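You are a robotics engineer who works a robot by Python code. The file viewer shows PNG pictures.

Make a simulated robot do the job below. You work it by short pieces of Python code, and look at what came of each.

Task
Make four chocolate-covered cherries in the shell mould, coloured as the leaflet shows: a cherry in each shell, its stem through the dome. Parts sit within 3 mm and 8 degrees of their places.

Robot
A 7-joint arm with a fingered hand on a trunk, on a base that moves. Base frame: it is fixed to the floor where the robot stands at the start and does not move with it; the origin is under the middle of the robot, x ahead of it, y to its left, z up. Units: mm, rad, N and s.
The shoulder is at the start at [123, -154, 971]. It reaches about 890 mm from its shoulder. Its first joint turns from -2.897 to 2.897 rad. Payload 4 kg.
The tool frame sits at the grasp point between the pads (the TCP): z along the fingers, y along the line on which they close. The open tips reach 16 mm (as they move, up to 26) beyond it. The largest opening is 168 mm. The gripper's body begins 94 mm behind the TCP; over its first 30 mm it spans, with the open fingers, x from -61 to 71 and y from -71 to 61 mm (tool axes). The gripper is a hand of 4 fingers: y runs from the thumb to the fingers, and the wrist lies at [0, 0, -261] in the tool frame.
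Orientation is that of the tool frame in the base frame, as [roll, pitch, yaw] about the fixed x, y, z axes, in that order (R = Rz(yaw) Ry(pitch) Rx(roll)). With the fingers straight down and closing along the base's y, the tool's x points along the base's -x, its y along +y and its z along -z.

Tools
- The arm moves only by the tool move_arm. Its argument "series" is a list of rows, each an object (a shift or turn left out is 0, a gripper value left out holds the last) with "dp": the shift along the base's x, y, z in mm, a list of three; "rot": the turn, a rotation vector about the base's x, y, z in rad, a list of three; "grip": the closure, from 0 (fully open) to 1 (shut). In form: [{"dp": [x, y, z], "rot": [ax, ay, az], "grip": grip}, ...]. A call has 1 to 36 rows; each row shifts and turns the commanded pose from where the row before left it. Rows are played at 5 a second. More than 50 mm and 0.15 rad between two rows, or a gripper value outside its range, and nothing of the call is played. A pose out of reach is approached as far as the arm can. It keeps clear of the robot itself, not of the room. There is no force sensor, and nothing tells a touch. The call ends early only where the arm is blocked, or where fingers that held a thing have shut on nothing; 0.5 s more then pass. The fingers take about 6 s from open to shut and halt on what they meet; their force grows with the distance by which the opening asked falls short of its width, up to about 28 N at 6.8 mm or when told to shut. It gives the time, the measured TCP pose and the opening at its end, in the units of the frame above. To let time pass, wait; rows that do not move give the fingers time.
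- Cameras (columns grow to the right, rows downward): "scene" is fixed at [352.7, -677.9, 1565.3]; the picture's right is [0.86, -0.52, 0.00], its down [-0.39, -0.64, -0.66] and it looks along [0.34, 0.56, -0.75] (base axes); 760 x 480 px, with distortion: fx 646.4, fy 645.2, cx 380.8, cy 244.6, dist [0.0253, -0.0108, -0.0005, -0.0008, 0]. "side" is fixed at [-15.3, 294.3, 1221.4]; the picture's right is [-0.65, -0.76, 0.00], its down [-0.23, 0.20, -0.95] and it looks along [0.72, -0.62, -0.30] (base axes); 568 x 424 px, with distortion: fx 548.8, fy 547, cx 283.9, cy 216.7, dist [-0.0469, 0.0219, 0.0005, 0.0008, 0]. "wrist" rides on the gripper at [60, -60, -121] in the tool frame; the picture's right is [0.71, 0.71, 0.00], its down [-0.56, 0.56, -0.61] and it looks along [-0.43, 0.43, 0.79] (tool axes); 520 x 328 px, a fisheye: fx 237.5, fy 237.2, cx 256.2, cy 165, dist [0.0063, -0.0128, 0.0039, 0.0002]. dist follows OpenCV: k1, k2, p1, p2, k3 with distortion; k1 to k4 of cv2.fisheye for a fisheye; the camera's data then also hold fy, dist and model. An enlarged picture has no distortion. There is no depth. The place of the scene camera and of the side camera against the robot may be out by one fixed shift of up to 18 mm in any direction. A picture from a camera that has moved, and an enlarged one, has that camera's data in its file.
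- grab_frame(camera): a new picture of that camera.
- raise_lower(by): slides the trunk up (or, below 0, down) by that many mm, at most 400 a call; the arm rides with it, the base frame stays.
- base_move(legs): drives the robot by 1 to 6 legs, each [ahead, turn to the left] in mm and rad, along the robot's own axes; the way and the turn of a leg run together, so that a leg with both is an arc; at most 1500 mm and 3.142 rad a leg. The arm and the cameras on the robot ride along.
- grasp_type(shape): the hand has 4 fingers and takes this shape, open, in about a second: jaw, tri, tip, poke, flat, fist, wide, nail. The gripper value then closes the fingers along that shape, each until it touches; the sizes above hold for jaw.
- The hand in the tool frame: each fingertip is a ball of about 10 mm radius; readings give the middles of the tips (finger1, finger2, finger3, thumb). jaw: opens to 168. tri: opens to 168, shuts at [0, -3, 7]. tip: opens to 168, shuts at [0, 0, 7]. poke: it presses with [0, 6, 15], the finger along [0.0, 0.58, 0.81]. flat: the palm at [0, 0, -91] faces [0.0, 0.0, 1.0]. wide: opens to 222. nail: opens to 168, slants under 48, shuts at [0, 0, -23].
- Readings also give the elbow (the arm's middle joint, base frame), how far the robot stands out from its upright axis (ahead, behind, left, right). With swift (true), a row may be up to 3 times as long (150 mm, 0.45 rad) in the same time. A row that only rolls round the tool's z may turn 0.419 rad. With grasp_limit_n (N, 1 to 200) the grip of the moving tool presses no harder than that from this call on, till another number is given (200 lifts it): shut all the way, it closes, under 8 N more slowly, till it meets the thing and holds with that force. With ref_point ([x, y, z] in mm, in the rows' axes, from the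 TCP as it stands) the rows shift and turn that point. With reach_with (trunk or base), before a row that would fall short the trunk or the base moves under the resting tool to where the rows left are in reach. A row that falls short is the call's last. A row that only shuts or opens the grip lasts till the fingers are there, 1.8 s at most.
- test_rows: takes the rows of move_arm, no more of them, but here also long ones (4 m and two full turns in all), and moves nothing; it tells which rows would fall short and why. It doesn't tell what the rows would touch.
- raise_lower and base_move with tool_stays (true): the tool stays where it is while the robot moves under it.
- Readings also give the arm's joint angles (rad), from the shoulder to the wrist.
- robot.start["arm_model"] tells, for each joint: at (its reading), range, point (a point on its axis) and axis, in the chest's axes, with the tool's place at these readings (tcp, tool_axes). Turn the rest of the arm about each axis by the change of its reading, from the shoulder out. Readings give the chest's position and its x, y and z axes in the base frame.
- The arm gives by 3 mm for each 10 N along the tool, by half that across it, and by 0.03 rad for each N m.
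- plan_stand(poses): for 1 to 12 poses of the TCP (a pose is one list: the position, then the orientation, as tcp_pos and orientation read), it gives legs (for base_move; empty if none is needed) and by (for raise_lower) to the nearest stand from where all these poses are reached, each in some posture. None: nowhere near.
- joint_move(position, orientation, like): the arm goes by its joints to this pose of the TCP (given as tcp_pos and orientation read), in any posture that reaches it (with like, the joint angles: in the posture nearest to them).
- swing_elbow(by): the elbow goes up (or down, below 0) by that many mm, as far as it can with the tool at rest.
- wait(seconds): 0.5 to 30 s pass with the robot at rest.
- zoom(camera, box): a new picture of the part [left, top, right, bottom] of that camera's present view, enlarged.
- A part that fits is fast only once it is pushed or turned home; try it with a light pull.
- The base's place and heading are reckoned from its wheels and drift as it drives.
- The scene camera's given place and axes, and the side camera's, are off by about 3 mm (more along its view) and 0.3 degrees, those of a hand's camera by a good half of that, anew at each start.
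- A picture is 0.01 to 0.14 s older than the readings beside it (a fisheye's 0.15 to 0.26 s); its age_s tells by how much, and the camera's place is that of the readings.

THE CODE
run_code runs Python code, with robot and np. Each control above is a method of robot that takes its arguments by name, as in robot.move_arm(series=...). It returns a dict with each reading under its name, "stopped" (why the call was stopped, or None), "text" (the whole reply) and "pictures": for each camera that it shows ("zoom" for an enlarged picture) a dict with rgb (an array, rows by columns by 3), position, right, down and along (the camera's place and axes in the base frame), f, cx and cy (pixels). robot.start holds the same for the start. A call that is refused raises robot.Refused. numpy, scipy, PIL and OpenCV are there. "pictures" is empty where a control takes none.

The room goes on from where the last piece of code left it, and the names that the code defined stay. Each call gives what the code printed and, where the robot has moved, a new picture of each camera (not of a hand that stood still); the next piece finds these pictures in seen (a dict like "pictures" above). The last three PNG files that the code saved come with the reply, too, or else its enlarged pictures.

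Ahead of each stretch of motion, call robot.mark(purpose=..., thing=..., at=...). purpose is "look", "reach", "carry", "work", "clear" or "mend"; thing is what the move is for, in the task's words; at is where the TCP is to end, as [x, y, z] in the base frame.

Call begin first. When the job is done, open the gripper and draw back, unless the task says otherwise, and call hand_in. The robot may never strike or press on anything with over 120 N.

Request:
begin()

```text
The code runs in /workdir/runs/start0.
t: 0.0
tcp_pos: [344.3, -348.5, 1090.4]
orientation: [3.141, 0.0, 3.14]
width: 167.9
shape: jaw
fingertips: [[92.6, -0.2, 7.5], [0.6, 93.3, 6.8], [-92.3, -0.5, 7.5], [0.0, -92.9, 6.1]]
joint angles: [1.182, -0.375, -0.091, 1.662, -0.342, 1.571, -2.035]
elbow: [130.4, -163.6, 1315.2]
trunk travel left (down, up): [-535.0, 55.0]
robot x, y, heading: [-1.1, 3.3, 0.001]
stands out: [450.0, 255.0, 267.0, 454.0]
chest position: [0.8, -0.2, 1050.4]
chest axes: [[1.0, 0.0, 0.0], [0.0, 1.0, 0.0001], [0.0, -0.0001, 1.0]]
at 0 s; pictures: scene, wrist, side
```

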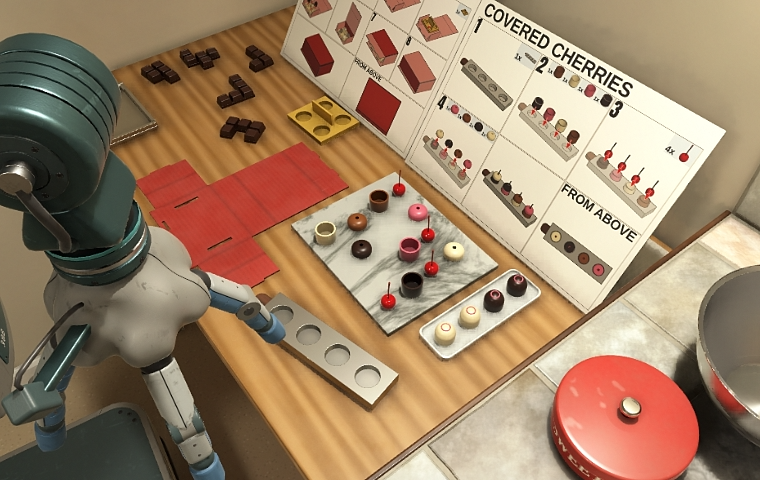

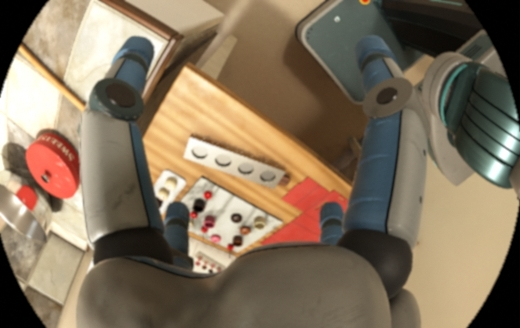

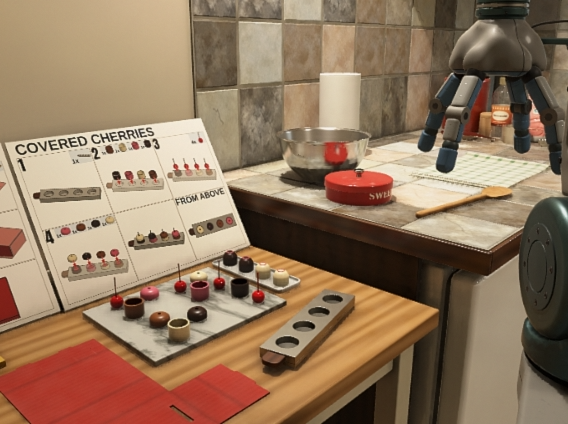

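```python
from PIL import Image
import cv2
print(robot.start.keys())
print(robot.start['arm_model'])
def sv(p,name,scale=1):
    im=Image.fromarray(np.array(p['rgb']).astype(np.uint8))
    if scale!=1: im=im.resize((int(im.width*scale),int(im.height*scale)),Image.LANCZOS)
    im.save(name)
def zm(cam,box,name=None,scale=1):
    r=robot.zoom(camera=cam,box=box); p=r['pictures']['zoom']
    if name: sv(p,name,scale)
    return p
p1=zm('scene',[440,10,640,170],'a.png')
p2=zm('scene',[410,90,560,240],'b.png')
p3=zm('scene',[520,100,720,300],'c.png')
print({k:(v if k!='rgb' else v.shape) for k,v in p1.items()})
```

```text
dict_keys(['stopped', 'text', 't', 'tcp_pos', 'orientation', 'width', 'shape', 'fingertips', 'joint angles', 'elbow', 'trunk travel left (down, up)', 'robot x, y, heading', 'stands out', 'chest position', 'chest axes', 'pictures', 'arm_model'])
{'at': [1.18176, -0.37594, -0.09093, 1.66173, -0.34174, 1.5708, -2.03505], 'range': [[-2.86234, 2.86234], [-2.35619, 2.35619], [-1.46608, 2.05949], [0.03491, 2.56563], [-1.46608, 1.46608], [-2.00713, 2.00713], [-3.00197, 3.00197]], 'point': [[60.0, 0.1, -159.7], [123.0, -153.5, -79.7], [123.0, -153.5, 0.1], [131.3, -162.2, 264.5], [277.8, -314.8, 300.5], [344.7, -348.3, 300.5], [344.7, -348.3, 230.5]], 'axis': [[0.0, -0.0001, -1.0], [0.0, -0.0001, -1.0], [0.7214, 0.6925, -0.0001], [0.7214, 0.6925, -0.0001], [0.0, 0.0, -1.0], [0.4477, 0.8942, -0.0001], [0.0, -0.0001, -1.0]], 'slides': [False, False, False, False, False, False, False], 'tcp': [344.7, -348.3, 39.7], 'tool_axes': [[-1.0, 0.0, 0.0], [0.0, 1.0, -0.0001], [0.0, -0.0001, -1.0]]}
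{'position': array([ 352.7, -677.9, 1565.3]), 'right': array([ 0.8567, -0.5158,  0.    ]), 'down': array([-0.3877, -0.644 , -0.6595]), 'along': array([ 0.3402,  0.565 , -0.7517]), 'f': 1937.8, 'cx': -95.9, 'cy': 701.9, 'age_s': 0.025, 'rgb': (479, 760, 3)}
at 0 s; pictures: a.png, b.png, c.png
```

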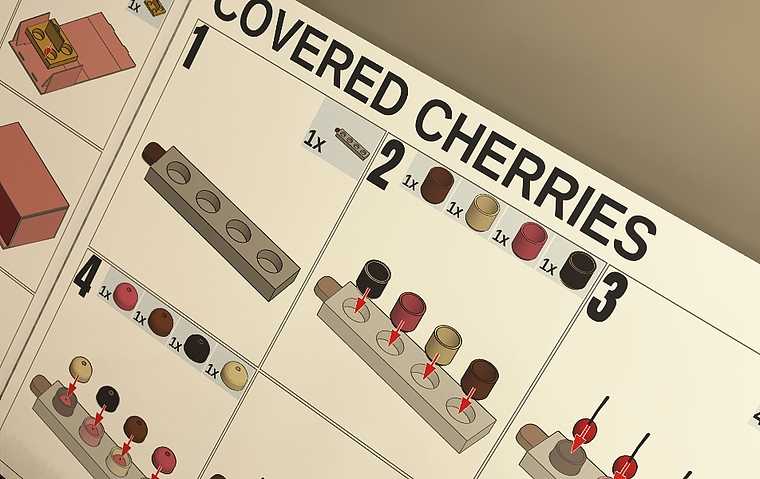

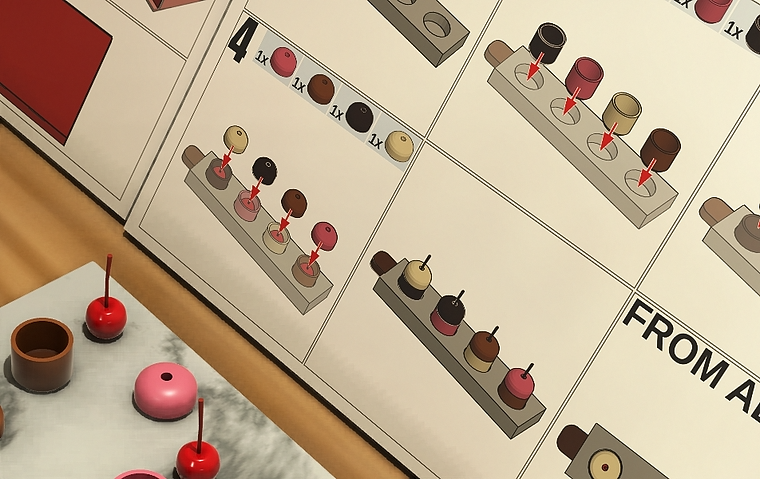

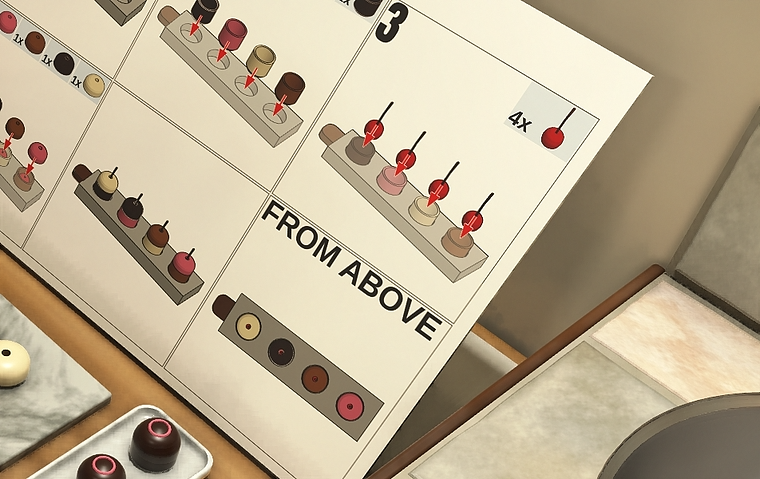

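```python
pb=zm('scene',[290,160,500,330],'a.png')
pm=zm('scene',[240,270,420,420],'b.png')
ps=zm('side',[80,240,300,370],'c.png')
```

```text
at 0 s; pictures: a.png, b.png, c.png
```

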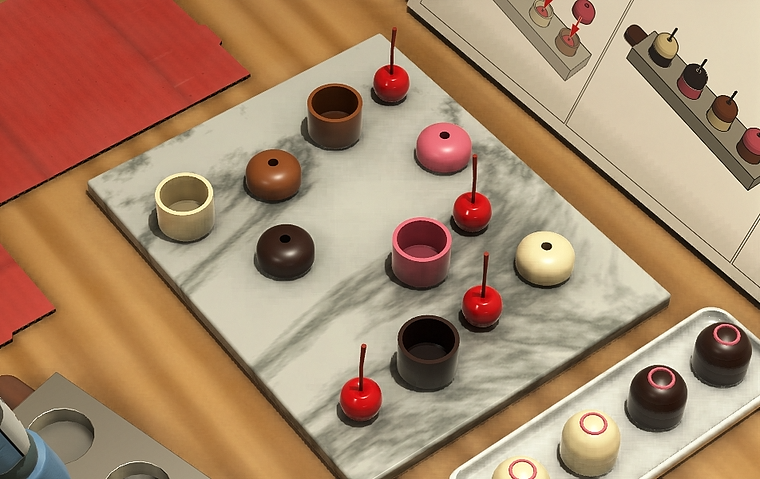

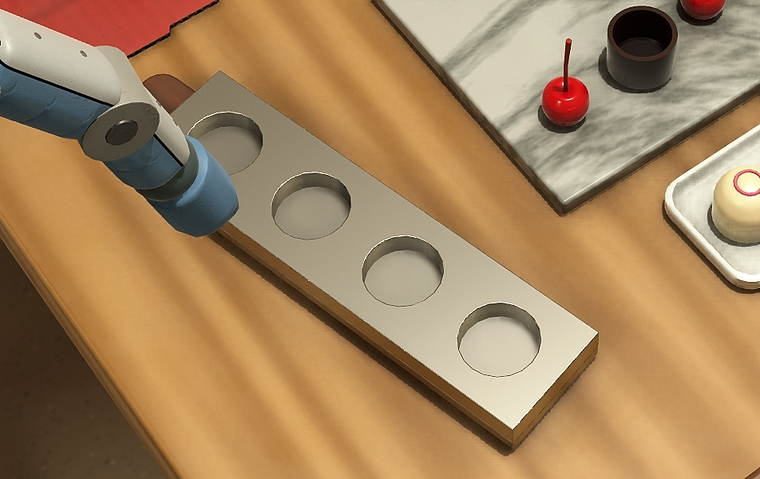

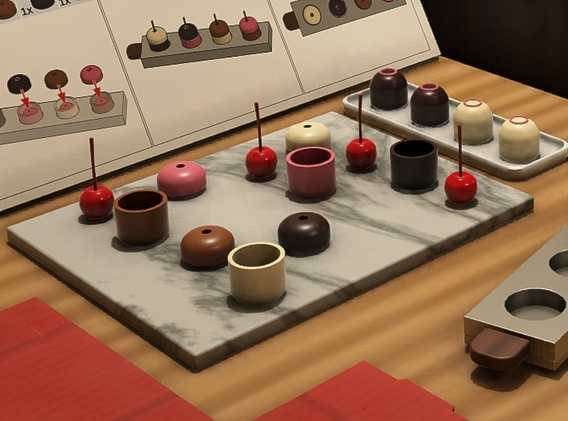

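```python
def ray(p,u,v):
    if 'dist' in p and p['dist'] is not None:
        K=np.array([[p['f'],0,p['cx']],[0,p.get('fy',p['f']),p['cy']],[0,0,1.]])
        pt=np.array([[[u,v]]],float)
        if 'fish' in str(p.get('model','')):
            x,y=cv2.fisheye.undistortPoints(pt,K,np.array(p['dist'],float))[0,0]
        else:
            x,y=cv2.undistortPoints(pt,K,np.array(p['dist'],float))[0,0]
    else:
        x=(u-p['cx'])/p['f']; y=(v-p['cy'])/p['f']
    d=x*np.array(p['right'])+y*np.array(p['down'])+np.array(p['along'])
    return np.array(p['position'],float),d/np.linalg.norm(d)
def proj(p,X):
    X=np.atleast_2d(X).astype(float)-np.array(p['position'])
    c=np.stack([X@np.array(p['right']),X@np.array(p['down']),X@np.array(p['along'])],1)
    if 'dist' in p and p['dist'] is not None:
        K=np.array([[p['f'],0,p['cx']],[0,p.get('fy',p['f']),p['cy']],[0,0,1.]])
        if 'fish' in str(p.get('model','')):
            return cv2.fisheye.projectPoints(c[None],np.zeros(3),np.zeros(3),K,np.array(p['dist'],float))[0][0]
        return cv2.projectPoints(c,np.zeros(3),np.zeros(3),K,np.array(p['dist'],float))[0][:,0]
    return np.stack([p['f']*c[:,0]/c[:,2]+p['cx'],p['f']*c[:,1]/c[:,2]+p['cy']],1)
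def tri(rays):
    A=np.zeros((3,3));b=np.zeros(3)
    for o,d in rays:
        M=np.eye(3)-np.outer(d,d);A+=M;b+=M@o
    X=np.linalg.solve(A,b)
    return X,[np.linalg.norm(np.cross(X-o,d)) for o,d in rays]
def onz(p,u,v,z):
    o,d=ray(p,u,v); return o+d*(z-o[2])/d[2]
np.set_printoptions(precision=2,suppress=True,linewidth=150)
for k,p in robot.start['pictures'].items(): print(k,{a:b for a,b in p.items() if a!='rgb'})
pts={'stemA':((394,28),(92,139)),'stemB':((475,156),(257,103)),'stemC':((486,254),(360.5,96)),'stemD':((363,346),(460,126)),
'chA':((391,83),(97,203)),'chB':((472,212),(261,162)),'chC':((482,305),(361,154)),'chD':((361,398),(461,187)),
'sh_milk':((334.5,102),(141.5,201)),'sh_white':((184.5,192),(257,255)),'sh_pink':((421.5,238),(311,157)),'sh_dark':((428,338),(414.5,149)),
'd_pink':((444,135),(181,166)),'d_milk':((273,162),(207,231)),'d_dark':((285.5,239),(303.5,217)),'d_white':((546,246),(308,126)),
'c1':((88,183),(196,358)),'c2':((381,34),(7,230)),'c3':((670,295),(337,112))}
for k,(a,b) in pts.items():
    X,e=tri([ray(pb,*a),ray(ps,*b)]);print(k,X,np.array(e))
Z={}
Z['s1']=zm('scene',[305,165,432,245],'a.png')
Z['s2']=zm('scene',[360,210,487,290],'b.png')
Z['s3']=zm('scene',[340,240,467,320],'c.png')
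```

```text
scene {'position': array([ 352.7, -677.9, 1565.3]), 'right': array([ 0.86, -0.52,  0.  ]), 'down': array([-0.39, -0.64, -0.66]), 'along': array([ 0.34,  0.56, -0.75]), 'f': 646.4, 'cx': 380.8, 'cy': 244.6, 'fy': 645.2, 'dist': array([ 0.03, -0.01, -0.  , -0.  ,  0.  ]), 'model': 'radial', 'age_s': 0.025}
wrist {'position': array([ 285. , -408.5, 1211.7]), 'right': array([-0.71,  0.71,  0.  ]), 'down': array([0.56, 0.56, 0.61]), 'along': array([ 0.43,  0.43, -0.79]), 'f': 237.5, 'cx': 256.2, 'cy': 165.0, 'fy': 237.2, 'dist': array([ 0.01, -0.01,  0.  ,  0.  ]), 'model': 'fisheye', 'age_s': 0.183}
side {'position': array([ -15.3,  294.3, 1221.4]), 'right': array([-0.65, -0.76,  0.  ]), 'down': array([-0.23,  0.2 , -0.95]), 'along': array([ 0.72, -0.62, -0.3 ]), 'f': 548.8, 'cx': 283.9, 'cy': 216.7, 'fy': 547.0, 'dist': array([-0.05,  0.02,  0.  ,  0.  ,  0.  ]), 'model': 'radial', 'age_s': 0.027}
stemA [780.74 -26.95 860.14] [0.6 0.6]
stemB [ 763.75 -135.62  860.49] [0.43 0.43]
stemC [ 730.07 -195.92  859.95] [0.47 0.47]
stemD [ 644.61 -214.72  860.69] [0.5 0.5]
chA [780.48 -25.91 815.94] [0.5 0.5]
chB [ 764.27 -136.41  816.6 ] [0.08 0.08]
chC [ 731.15 -195.1   816.9 ] [0.59 0.59]
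chD [ 644.1  -214.39  817.8 ] [0.47 0.47]
sh_milk [735.47 -35.88 831.21] [0.62 0.62]
sh_white [628.31 -54.43 831.82] [0.81 0.81]
sh_pink [ 721.7  -149.55  831.68] [0.7 0.7]
sh_dark [ 687.47 -208.78  831.83] [0.86 0.86]
d_pink [779.01 -84.81 824.33] [0.39 0.39]
d_milk [684.83 -53.17 824.63] [0.32 0.32]
d_dark [ 662.2  -106.69  824.78] [0.16 0.16]
d_white [ 779.93 -183.78  824.8 ] [0.37 0.37]
c1 [594.82   3.63 804.69] [0.49 0.49]
c2 [804.92  24.21 804.22] [0.62 0.62]
c3 [ 825.82 -236.28  807.25] [1.6 1.6]
at 0 s; pictures: a.png, b.png, c.png
```

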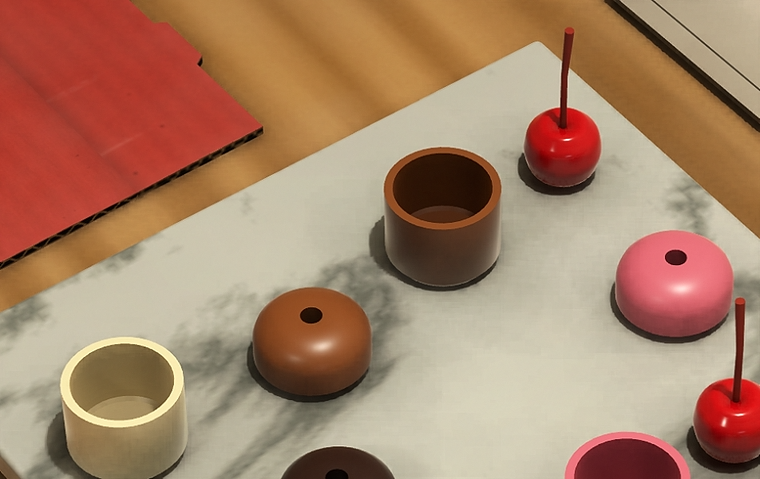

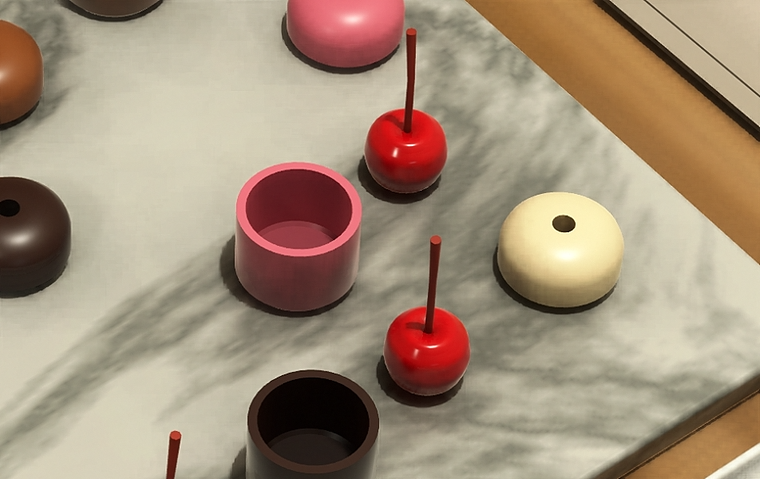

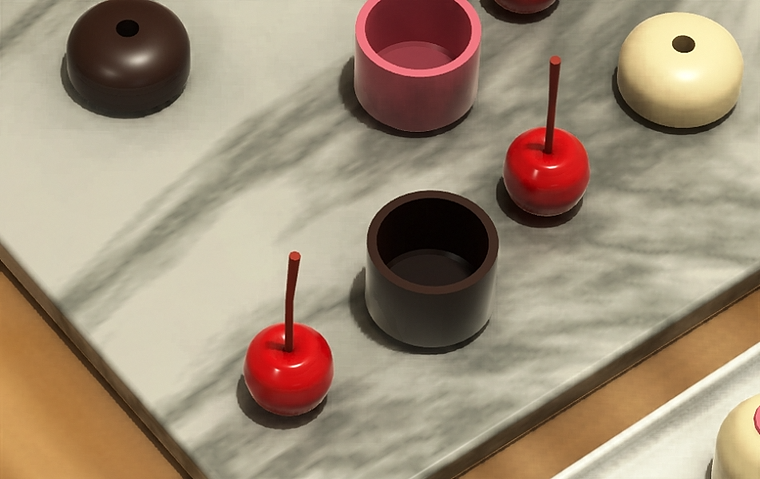

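```python
Z['d1']=zm('side',[100,270,195,341],'a.png',1.6)
Z['d2']=zm('side',[180,252,275,323],'b.png',1.6)
Z['dm']=zm('side',[250,285,365,371],'c.png',1.6)
for k,p in Z.items(): print(k,p['f'],p['rgb'].shape)
```

```text
s1 3865.8 (479, 760, 3)
s2 3861.9 (479, 760, 3)
s3 3865.8 (479, 760, 3)
d1 3208.0 (421, 568, 3)
d2 3230.6 (421, 568, 3)
dm 2659.4 (421, 568, 3)
at 0 s; pictures: a.png, b.png, c.png
```

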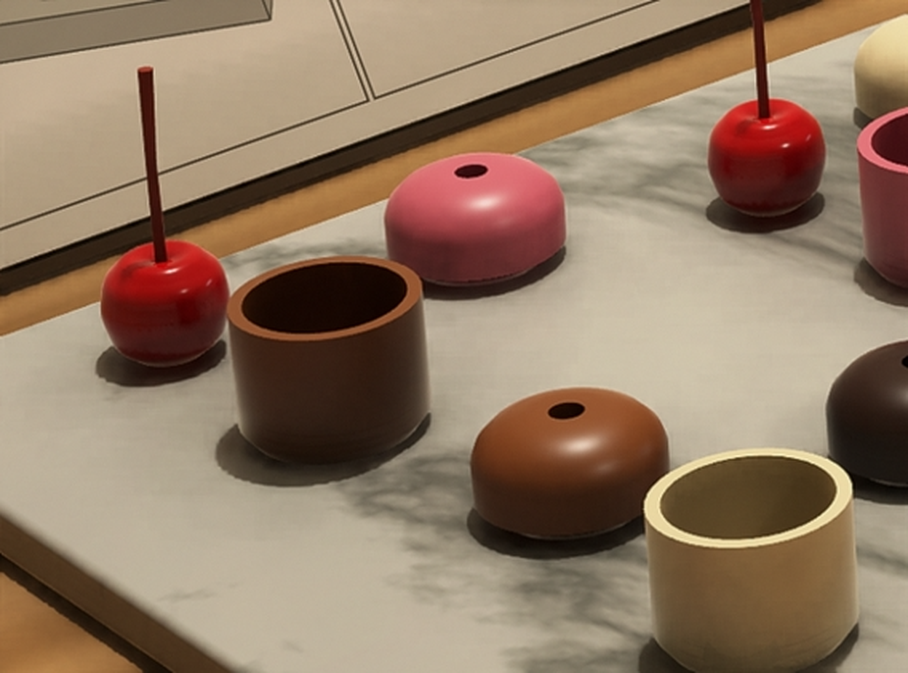

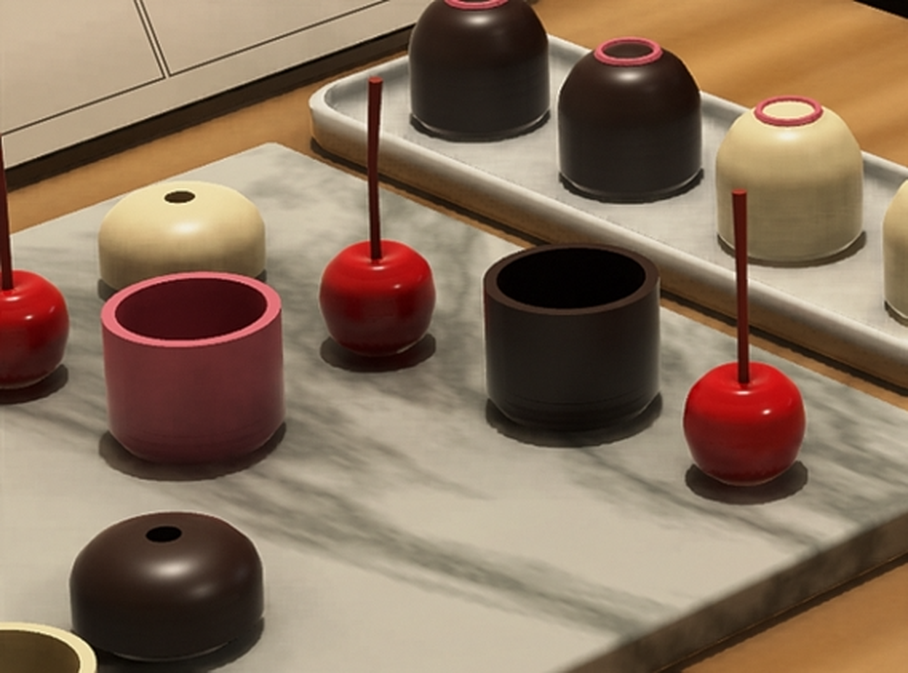

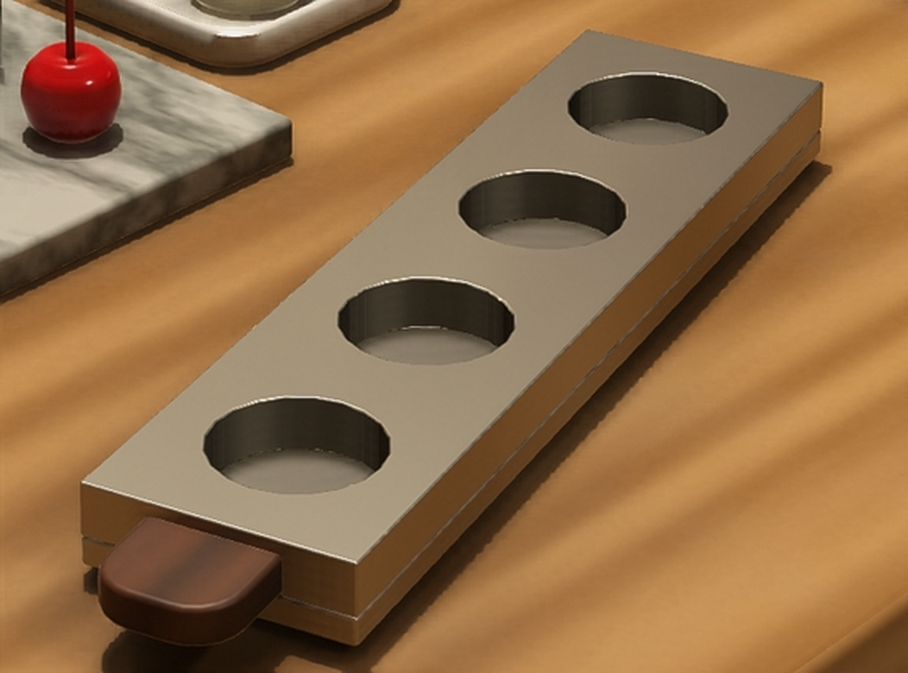

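```python
def T(pa,a,pb_,b,sa=1,sb=1):
    X,e=tri([ray(pa,(a[0]+.5)/sa-.5,(a[1]+.5)/sa-.5),ray(pb_,(b[0]+.5)/sb-.5,(b[1]+.5)/sb-.5)]);return X,round(e[0],2)
for a,b in [((225,142),(296.5,444)),((311,205),(426.5,320)),((402.5,271),(542.5,208)),((499,339.5),(648,107)),((221,70),(81,484)),((599,333),(588,30)),((513,430),(822,82)),((512,448),(820,153)),((563,204),(291,120))]:
    print(T(pm,a,Z['dm'],b,1,1.6))
S=robot.start['pictures']
for uv in [(205,330),(300,470)]: print('edge',onz(S['scene'],*uv,795))
for uv in [(438,312),(290,424),(250,247)]: print('edge side',onz(S['side'],*uv,795))
print('leaflet',T(S['scene'],(725,131),S['side'],(200,119)),T(S['scene'],(587,312),S['side'],(250,245)),T(S['scene'],(408,163),S['side'],(64,310)))
print('tin knob',T(S['scene'],(630,407),S['side'],(359,171)))
Z['h1']=zm('scene',[0,230,330,480],'a.png')
Z['h2']=zm('side',[400,0,568,190],'b.png',1.6)
sv(S['wrist'],'c.png',2)
```

```text
(array([ 503.77, -156.21,  816.95]), np.float64(0.74))
(array([ 521.5 , -205.09,  817.15]), np.float64(0.47))
(array([ 539.71, -254.1 ,  817.22]), np.float64(0.23))
(array([ 557.97, -303.05,  817.39]), np.float64(0.24))
(array([ 519.48, -118.63,  816.16]), np.float64(0.66))
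(array([ 594.71, -321.35,  816.77]), np.float64(0.33))
(array([ 542.41, -340.69,  817.1 ]), np.float64(0.23))
(array([ 541.94, -340.08,  800.68]), np.float64(0.54))
(array([ 618.33, -254.72,  807.19]), np.float64(0.15))
edge [ 404.72 -108.69  795.  ]
edge [ 430.   -360.11  795.  ]
edge side [ 439.12 -433.12  795.  ]
edge side [387.54 -60.58 795.  ]
edge side [ 886.47 -381.46  795.  ]
leaflet (array([1032.32, -359.  , 1062.59]), np.float64(0.66)) (array([ 878.17, -372.05,  806.82]), np.float64(3.56)) (array([841.87,  40.36, 798.35]), np.float64(1.21))
tin knob (array([ 724.4 , -544.48,  969.46]), np.float64(0.03))
at 0 s; pictures: a.png, b.png, c.png
```

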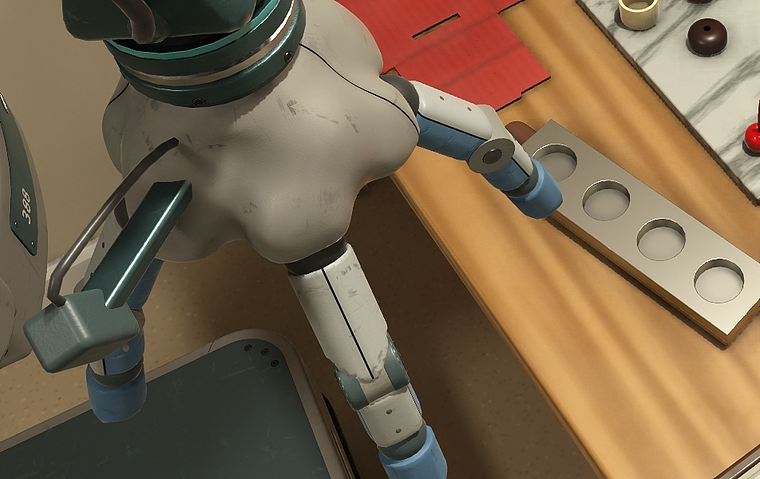

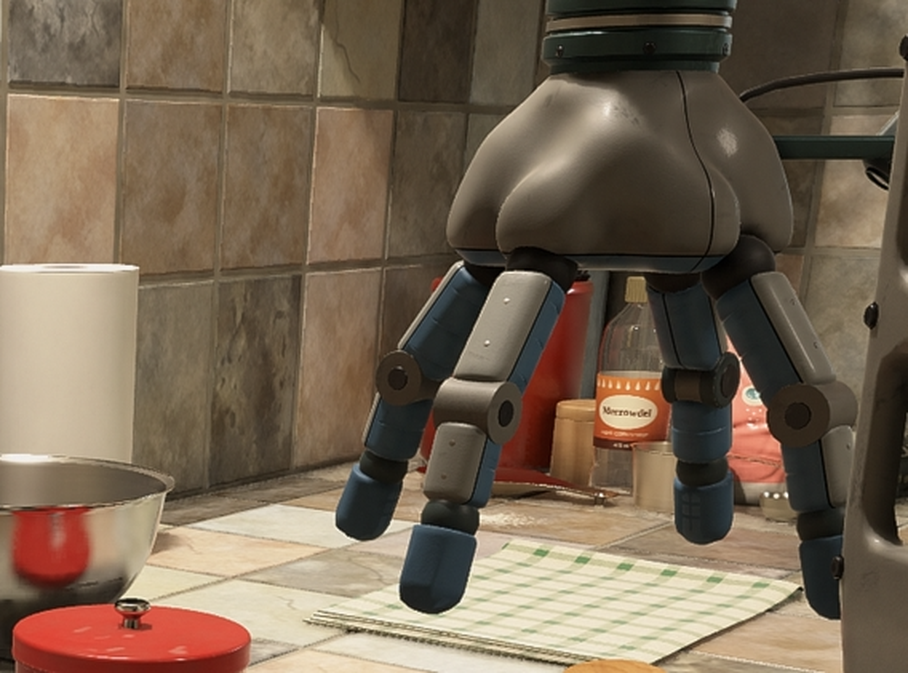

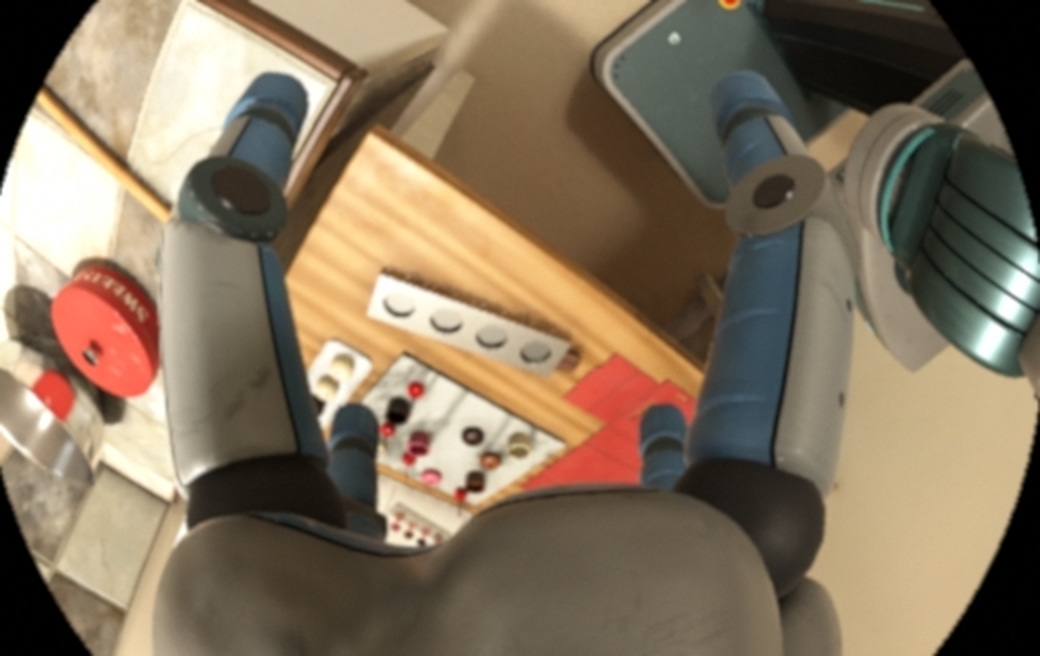

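```python
from scipy.spatial.transform import Rotation as Rot
from scipy.optimize import least_squares
def Rof(r): return Rot.from_euler('xyz',r['orientation']).as_matrix()
def tips(r): return np.array(r['tcp_pos'])+np.array(r['fingertips'])@Rof(r).T
r0=robot.start
print(tips(r0))
print('f3',T(Z['h1'],(540,197),Z['h2'],(362,516),1,1.6))
w=S['wrist']
Z['w1']=zm('wrist',[160,120,320,260],'a.png',2)
H0=np.array([[503.5,-156.1,817],[521.5,-205.1,817.15],[539.7,-254.1,817.2],[557.97,-303.05,817.4]])
print(proj(Z['w1'],H0)*2+.5)
print('side',proj(Z['h2'],tips(r0))*1.6,'scene',proj(Z['h1'],tips(r0)))
for x,y in [(780,-26),(780,-184),(735,-36),(503,-156),(558,-303)]:
    print((x,y),robot.plan_stand(poses=[[x,y,820,np.pi,0,np.pi],[x,y,900,np.pi,0,np.pi]])['text'])
print(robot.test_rows(series=[{'dp':[780-344,-184+348,-200]},{'dp':[0,0,-70]},{'dp':[0,160,70]},{'dp':[0,0,-50]}])['text'])
```

```text
[[ 251.7  -348.55 1082.9 ]
 [ 343.85 -255.2  1083.66]
 [ 436.6  -349.14 1082.9 ]
 [ 344.15 -441.4  1084.24]]
f3 (array([ 436.68, -356.36, 1084.77]), np.float64(0.72))
[[697.43 404.27]
 [567.81 358.18]
 [430.63 309.68]
 [285.6  258.89]]
side [[814.59 599.56]
 [414.19 591.44]
 [352.42 523.34]
 [685.94 524.56]] scene [[126.44 377.89]
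 [276.64 129.21]
 [534.55 186.7 ]
 [418.86 451.62]]
(780, -26) legs: [[0.0, 0.464], [167.7, 0.0], [0.0, -0.202]]
by: 0.0
(780, -184) legs: [[0.0, -0.464], [167.7, 0.0], [0.0, 0.726]]
by: 0.0
(735, -36) legs: [[0.0, 0.464], [167.7, 0.0], [0.0, -0.464]]
by: 0.0
(503, -156) legs: []
by: 0.0
(558, -303) legs: []
by: 0.0
would fall short: row 1, 2, 3, 4 (row 1: the arm can't take that pose from this posture; short by 49.0 mm and 0.0 rad; the last pose is in reach with the trunk moved by 50.0 mm; with reach_with the robot looks for a place from which the rows are in reach)
fingertips at the last pose, as now bent (base frame): [[688.0, -24.0, 833.0], [781.0, 69.0, 834.0], [874.0, -24.0, 834.0], [781.0, -117.0, 834.0]]
at 0 s; pictures: scene, wrist, side, a.png
```

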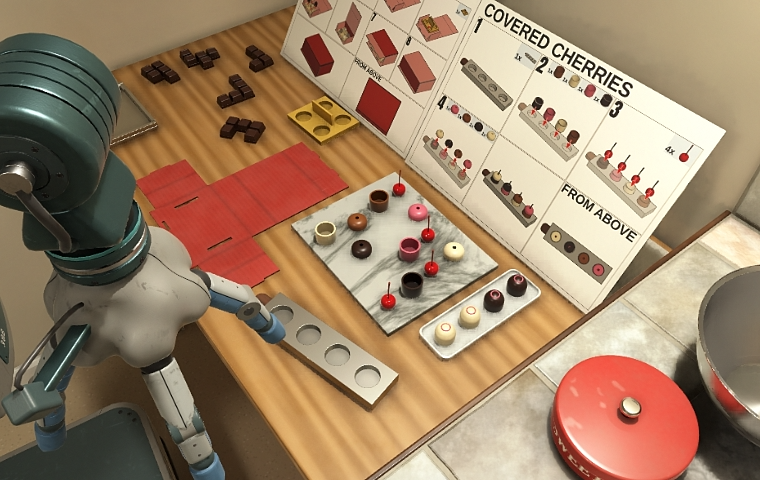

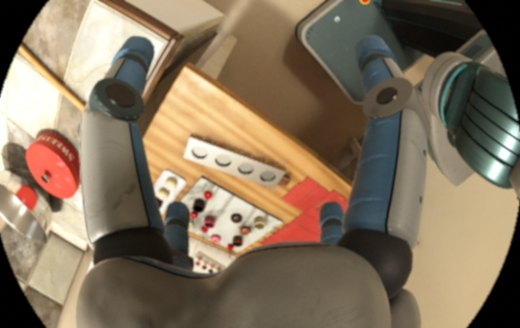

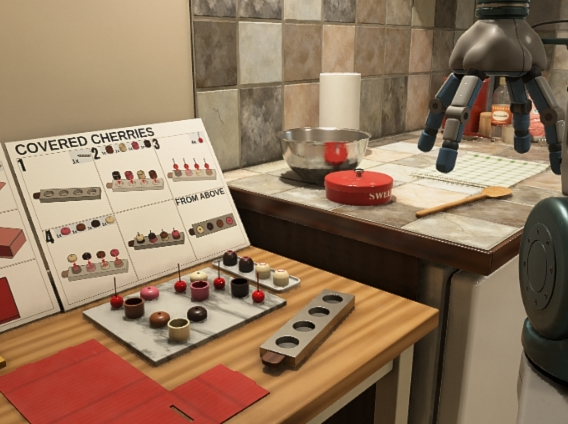

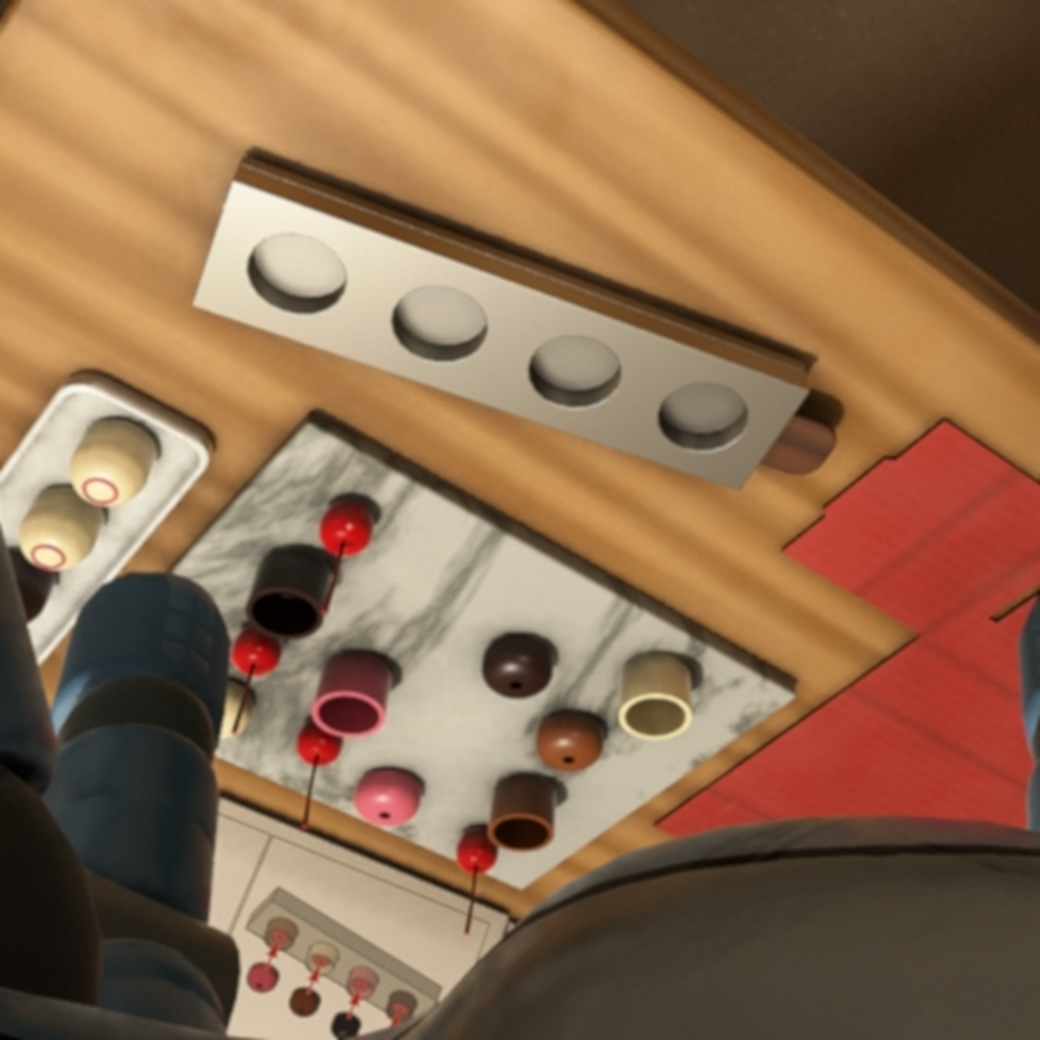

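```python
Z['w2']=zm('wrist',[270,0,440,200],'a.png',1.6)
Z['h3']=zm('side',[330,180,568,424],'b.png',1.6)
Z['w3']=zm('wrist',[130,0,330,130],'c.png',1.6)
print(T(S['scene'],(128,403),S['wrist'],(298,33)))
for uv in [(358,140),(345,165),(205,70),(235,35),(222,15)]: print(onz(S['wrist'],*uv,0))
```

```text
(array([ 296.27, -392.52, 1135.29]), np.float64(15.15))
[350.38 574.56   0.  ]
[524.9  685.13   0.  ]
[ 695.08 -372.7     0.  ]
[ 453.44 -384.3     0.  ]
[ 421.1 -501.9    0. ]
at 0 s; pictures: a.png, b.png, c.png
```

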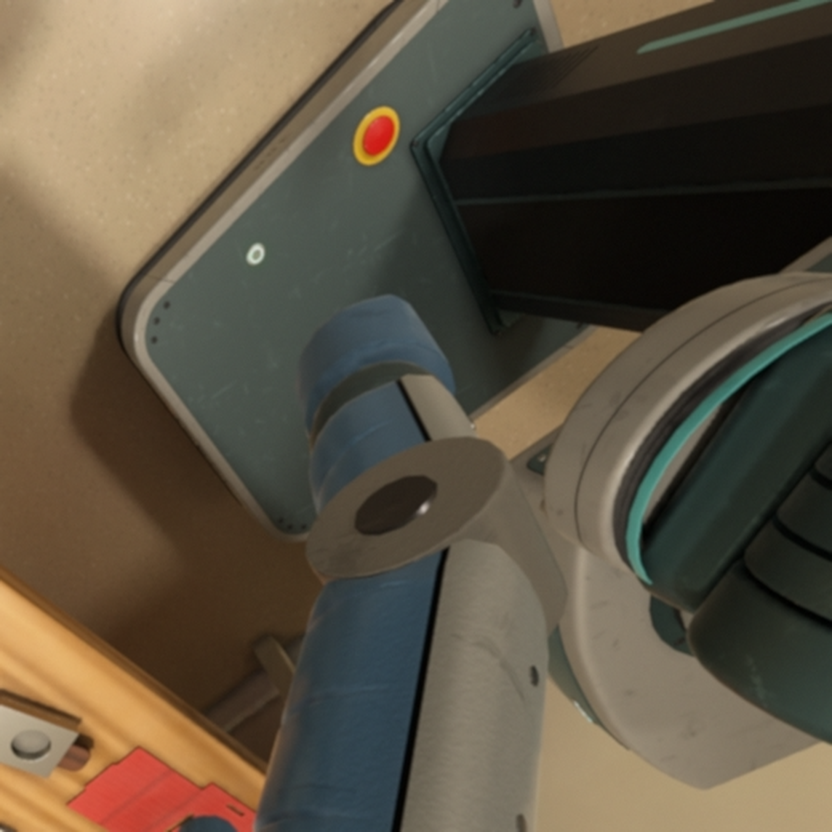

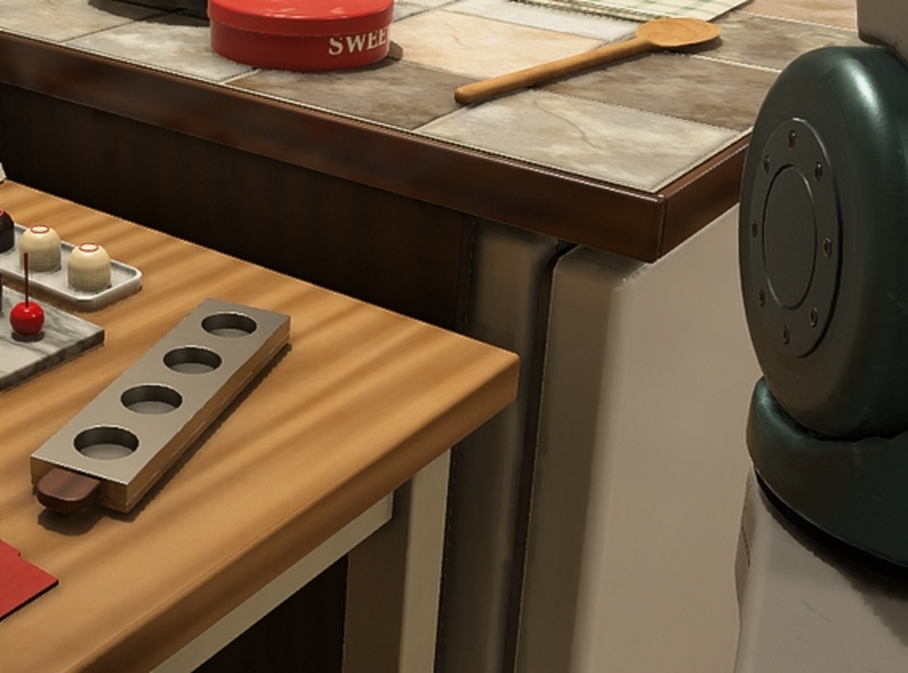

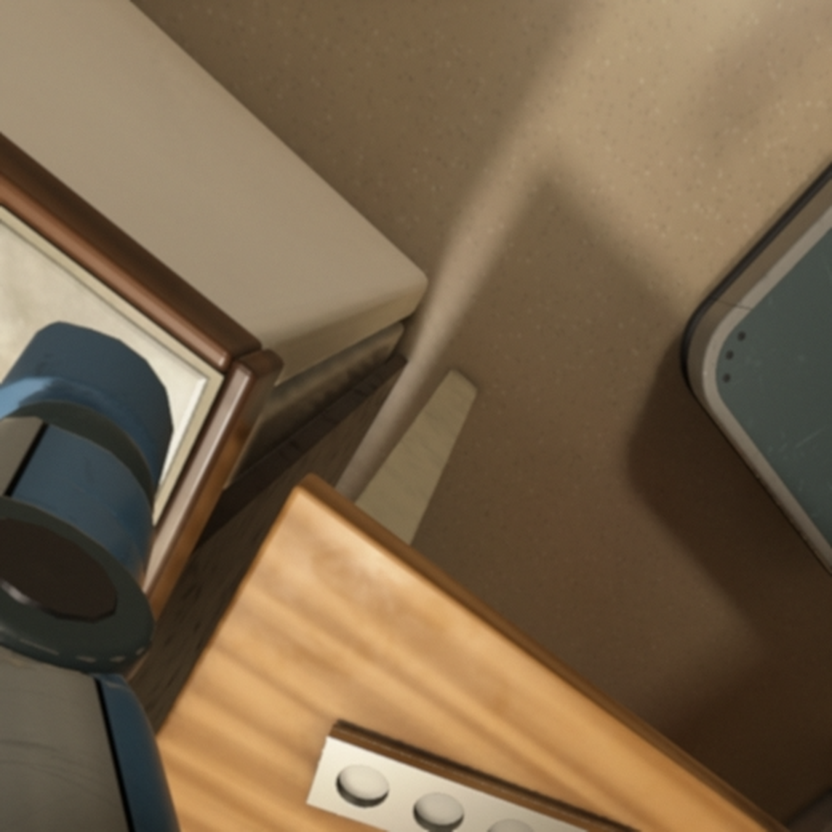

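```python
from scipy.ndimage import map_coordinates, gaussian_filter
def circ(c,R,n=90,a0=0,a1=2*np.pi):
    a=np.linspace(a0,a1,n,endpoint=False); return np.array(c)+R*np.stack([np.cos(a),np.sin(a),0*a],1)
def zoom_at(cam,X,half=None,base=None):
    p=base or robot.grab_frame(camera=cam)['pictures'][cam]
    u,v=proj(p,X)[0]; H,W=p['rgb'].shape[:2]
    hw=half or {'scene':63,'side':47,'wrist':60}[cam]
    hh=hw if cam=='wrist' else hw*H/W
    u=min(max(u,hw),W-hw); v=min(max(v,hh),H-hh)
    return zm(cam,[int(round(u-hw)),int(round(v-hh)),int(round(u+hw)),int(round(v+hh))])
def edges(p,P2,rng,thr=4,closed=True):
    im=gaussian_filter(np.sqrt(p['rgb'].astype(float))*16,(0.8,0.8,0))
    t=(np.roll(P2,-1,0)-np.roll(P2,1,0)) if closed else np.gradient(P2,axis=0)
    t/=np.linalg.norm(t,axis=1)[:,None]; n=np.stack([t[:,1],-t[:,0]],1)
    s=np.arange(-rng,rng+.01,.25); out=[]
    for q,m in zip(P2,n):
        xy=q+s[:,None]*m
        if xy.min()<1 or xy[:,0].max()>im.shape[1]-2 or xy[:,1].max()>im.shape[0]-2: continue
        pr=np.stack([map_coordinates(im[...,c],[xy[:,1],xy[:,0]],order=1) for c in range(3)],1)
        g=np.linalg.norm(gaussian_filter(np.gradient(pr,axis=0),(2,0)),axis=1)*4
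        i=g.argmax()
        if g[i]>thr and 0<i<len(s)-1: out.append(xy[i])
    return np.array(out)
def onzs(p,E,z):
    d=((E[:,0]-p['cx'])/p['f'])[:,None]*p['right']+((E[:,1]-p['cy'])/p['f'])[:,None]*p['down']+p['along']
    return p['position']+d*((z-p['position'][2])/d[:,2])[:,None]
def fitc(p,c,R,rngs=(1.2,0.8,0.5),freeR=True):
    c=np.array(c,float); k=p['f']/np.linalg.norm(c-p['position'])
    for rg in rngs:
        E=edges(p,proj(p,circ(c,R)),max(rg*k,2)); Q=onzs(p,E,c[2])[:,:2]
        R0=R
        f=lambda x: np.linalg.norm(Q-x[:2],axis=1)-(x[2] if freeR else R0)
        s=least_squares(f,[c[0],c[1],R],loss='cauchy',f_scale=0.15); c[:2]=s.x[:2]; R=s.x[2] if freeR else R0
    return c,R,float(np.sum(np.abs(s.fun)<0.25))/90
def fit2(ps,c,R,**kw):
    rs=[fitc(p,c,R,**kw) for p in ps]
    X,e=tri([(p['position'],(r[0]-p['position'])/np.linalg.norm(r[0]-p['position'])) for p,r in zip(ps,rs)])
    return X,[round(float(r[1]),2) for r in rs],[round(r[2],2) for r in rs],round(float(e[0]),2)
def show(p,curves=(),pts=(),ctr=None,half=35,size=600):
    im=np.ascontiguousarray(p['rgb'].astype(np.uint8))
    if ctr is None: s=1;o=np.zeros(2);big=im.copy()
    else:
        k=p['f']/((np.array(ctr)-p['position'])@p['along']); s=size/(2*half*k); o=proj(p,ctr)[0]-half*k
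        big=cv2.warpAffine(im,np.array([[s,0,-o[0]*s],[0,s,-o[1]*s]]),(size,size),flags=cv2.INTER_CUBIC)
    for C in curves:
        for q in (proj(p,C)-o)*s: cv2.circle(big,(int(round(q[0])),int(round(q[1]))),1,(0,255,0),-1)
    for X in pts:
        q=(proj(p,X)[0]-o)*s; cv2.drawMarker(big,(int(round(q[0])),int(round(q[1]))),(0,255,255),cv2.MARKER_CROSS,9,1)
    q=dict(p); q.update(rgb=big,f=p['f']*s,cx=(p['cx']-o[0])*s,cy=(p['cy']-o[1])*s)
    return q
def mont(qs,name,cols=None):
    ims=[q['rgb'] for q in qs]; cols=cols or len(ims)
    while len(ims)%cols: ims.append(0*ims[0])
    Image.fromarray(np.vstack([np.hstack(ims[i:i+cols]) for i in range(0,len(ims),cols)])).save(name)
P0={k:tri([ray(pb,*a),ray(ps,*b)])[0] for k,(a,b) in pts.items()}
for i in range(4): P0['H%d'%(i+1)]=H0[i]
ZZ={k:[zoom_at(c,X,base=S[c]) for c in ('scene','side')] for k,X in P0.items() if k[0] in 'sdH'}
F={}
for k in ['sh_dark','sh_pink','sh_white','sh_milk','H1','H2','H3','H4']:
    r=fit2(ZZ[k],P0[k],16.2 if k[0]=='s' else 17.3); F[k]=r[0]; print(k,r)
    if k[0]=='s': print('   inner',fit2(ZZ[k],F[k],13.5))
for k in ['d_white','d_dark','d_milk','d_pink']:
    r=fit2(ZZ[k],P0[k],3); F[k]=r[0]; print(k,r)
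c=F['sh_white'];h=F['H2'];d=F['d_milk']
mont([show(p,[circ(c,16),circ(c-[0,0,22],16)],[],c-[0,0,12],25) for p in ZZ['sh_white']],'a.png')
mont([show(p,[circ(h,17.3),circ(h-[0,0,11],17.3)],[],h,25) for p in ZZ['H2']],'b.png')
mont([show(p,[circ(d,3,20),circ(d-[0,0,15],16)],[],d-[0,0,9],25) for p in ZZ['d_milk']],'c.png')
```

```text
sh_dark (array([ 687.9 , -208.91,  831.87]), [15.87, 15.9], [0.98, 0.81], 0.22)
   inner (array([ 687.9 , -208.89,  831.87]), [13.48, 13.34], [1.0, 1.0], 0.2)
sh_pink (array([ 721.92, -149.7 ,  831.63]), [15.88, 15.93], [0.99, 1.0], 0.17)
   inner (array([ 721.89, -149.67,  831.64]), [13.48, 13.36], [1.0, 1.0], 0.17)
sh_white (array([628.1 , -54.36, 831.52]), [15.88, 15.96], [1.0, 1.0], 0.16)
   inner (array([628.09, -54.35, 831.51]), [13.46, 13.44], [1.0, 1.0], 0.15)
sh_milk (array([735.84, -35.72, 831.25]), [15.86, 15.89], [0.94, 0.89], 0.17)
   inner (array([735.85, -35.68, 831.27]), [13.49, 13.41], [1.0, 1.0], 0.15)
H1 (array([ 503.27, -156.25,  816.64]), [17.01, 16.92], [0.69, 1.0], 0.41)
H2 (array([ 521.48, -205.11,  816.76]), [17.07, 16.88], [0.83, 1.0], 0.38)
H3 (array([ 539.69, -253.98,  816.94]), [17.09, 16.87], [0.77, 1.0], 0.42)
H4 (array([ 558.03, -302.82,  817.07]), [17.1, 16.82], [0.73, 0.92], 0.37)
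d_white (array([ 780.5 , -183.58,  824.5 ]), [2.93, 2.81], [1.0, 1.0], 0.22)
d_dark (array([ 662.07, -106.17,  824.57]), [2.92, 2.81], [1.0, 1.0], 0.2)
d_milk (array([684.98, -52.96, 824.34]), [2.95, 2.83], [1.0, 1.0], 0.19)
d_pink (array([779.44, -84.68, 824.18]), [2.91, 2.81], [1.0, 1.0], 0.18)
at 0 s; pictures: a.png, b.png, c.png
```

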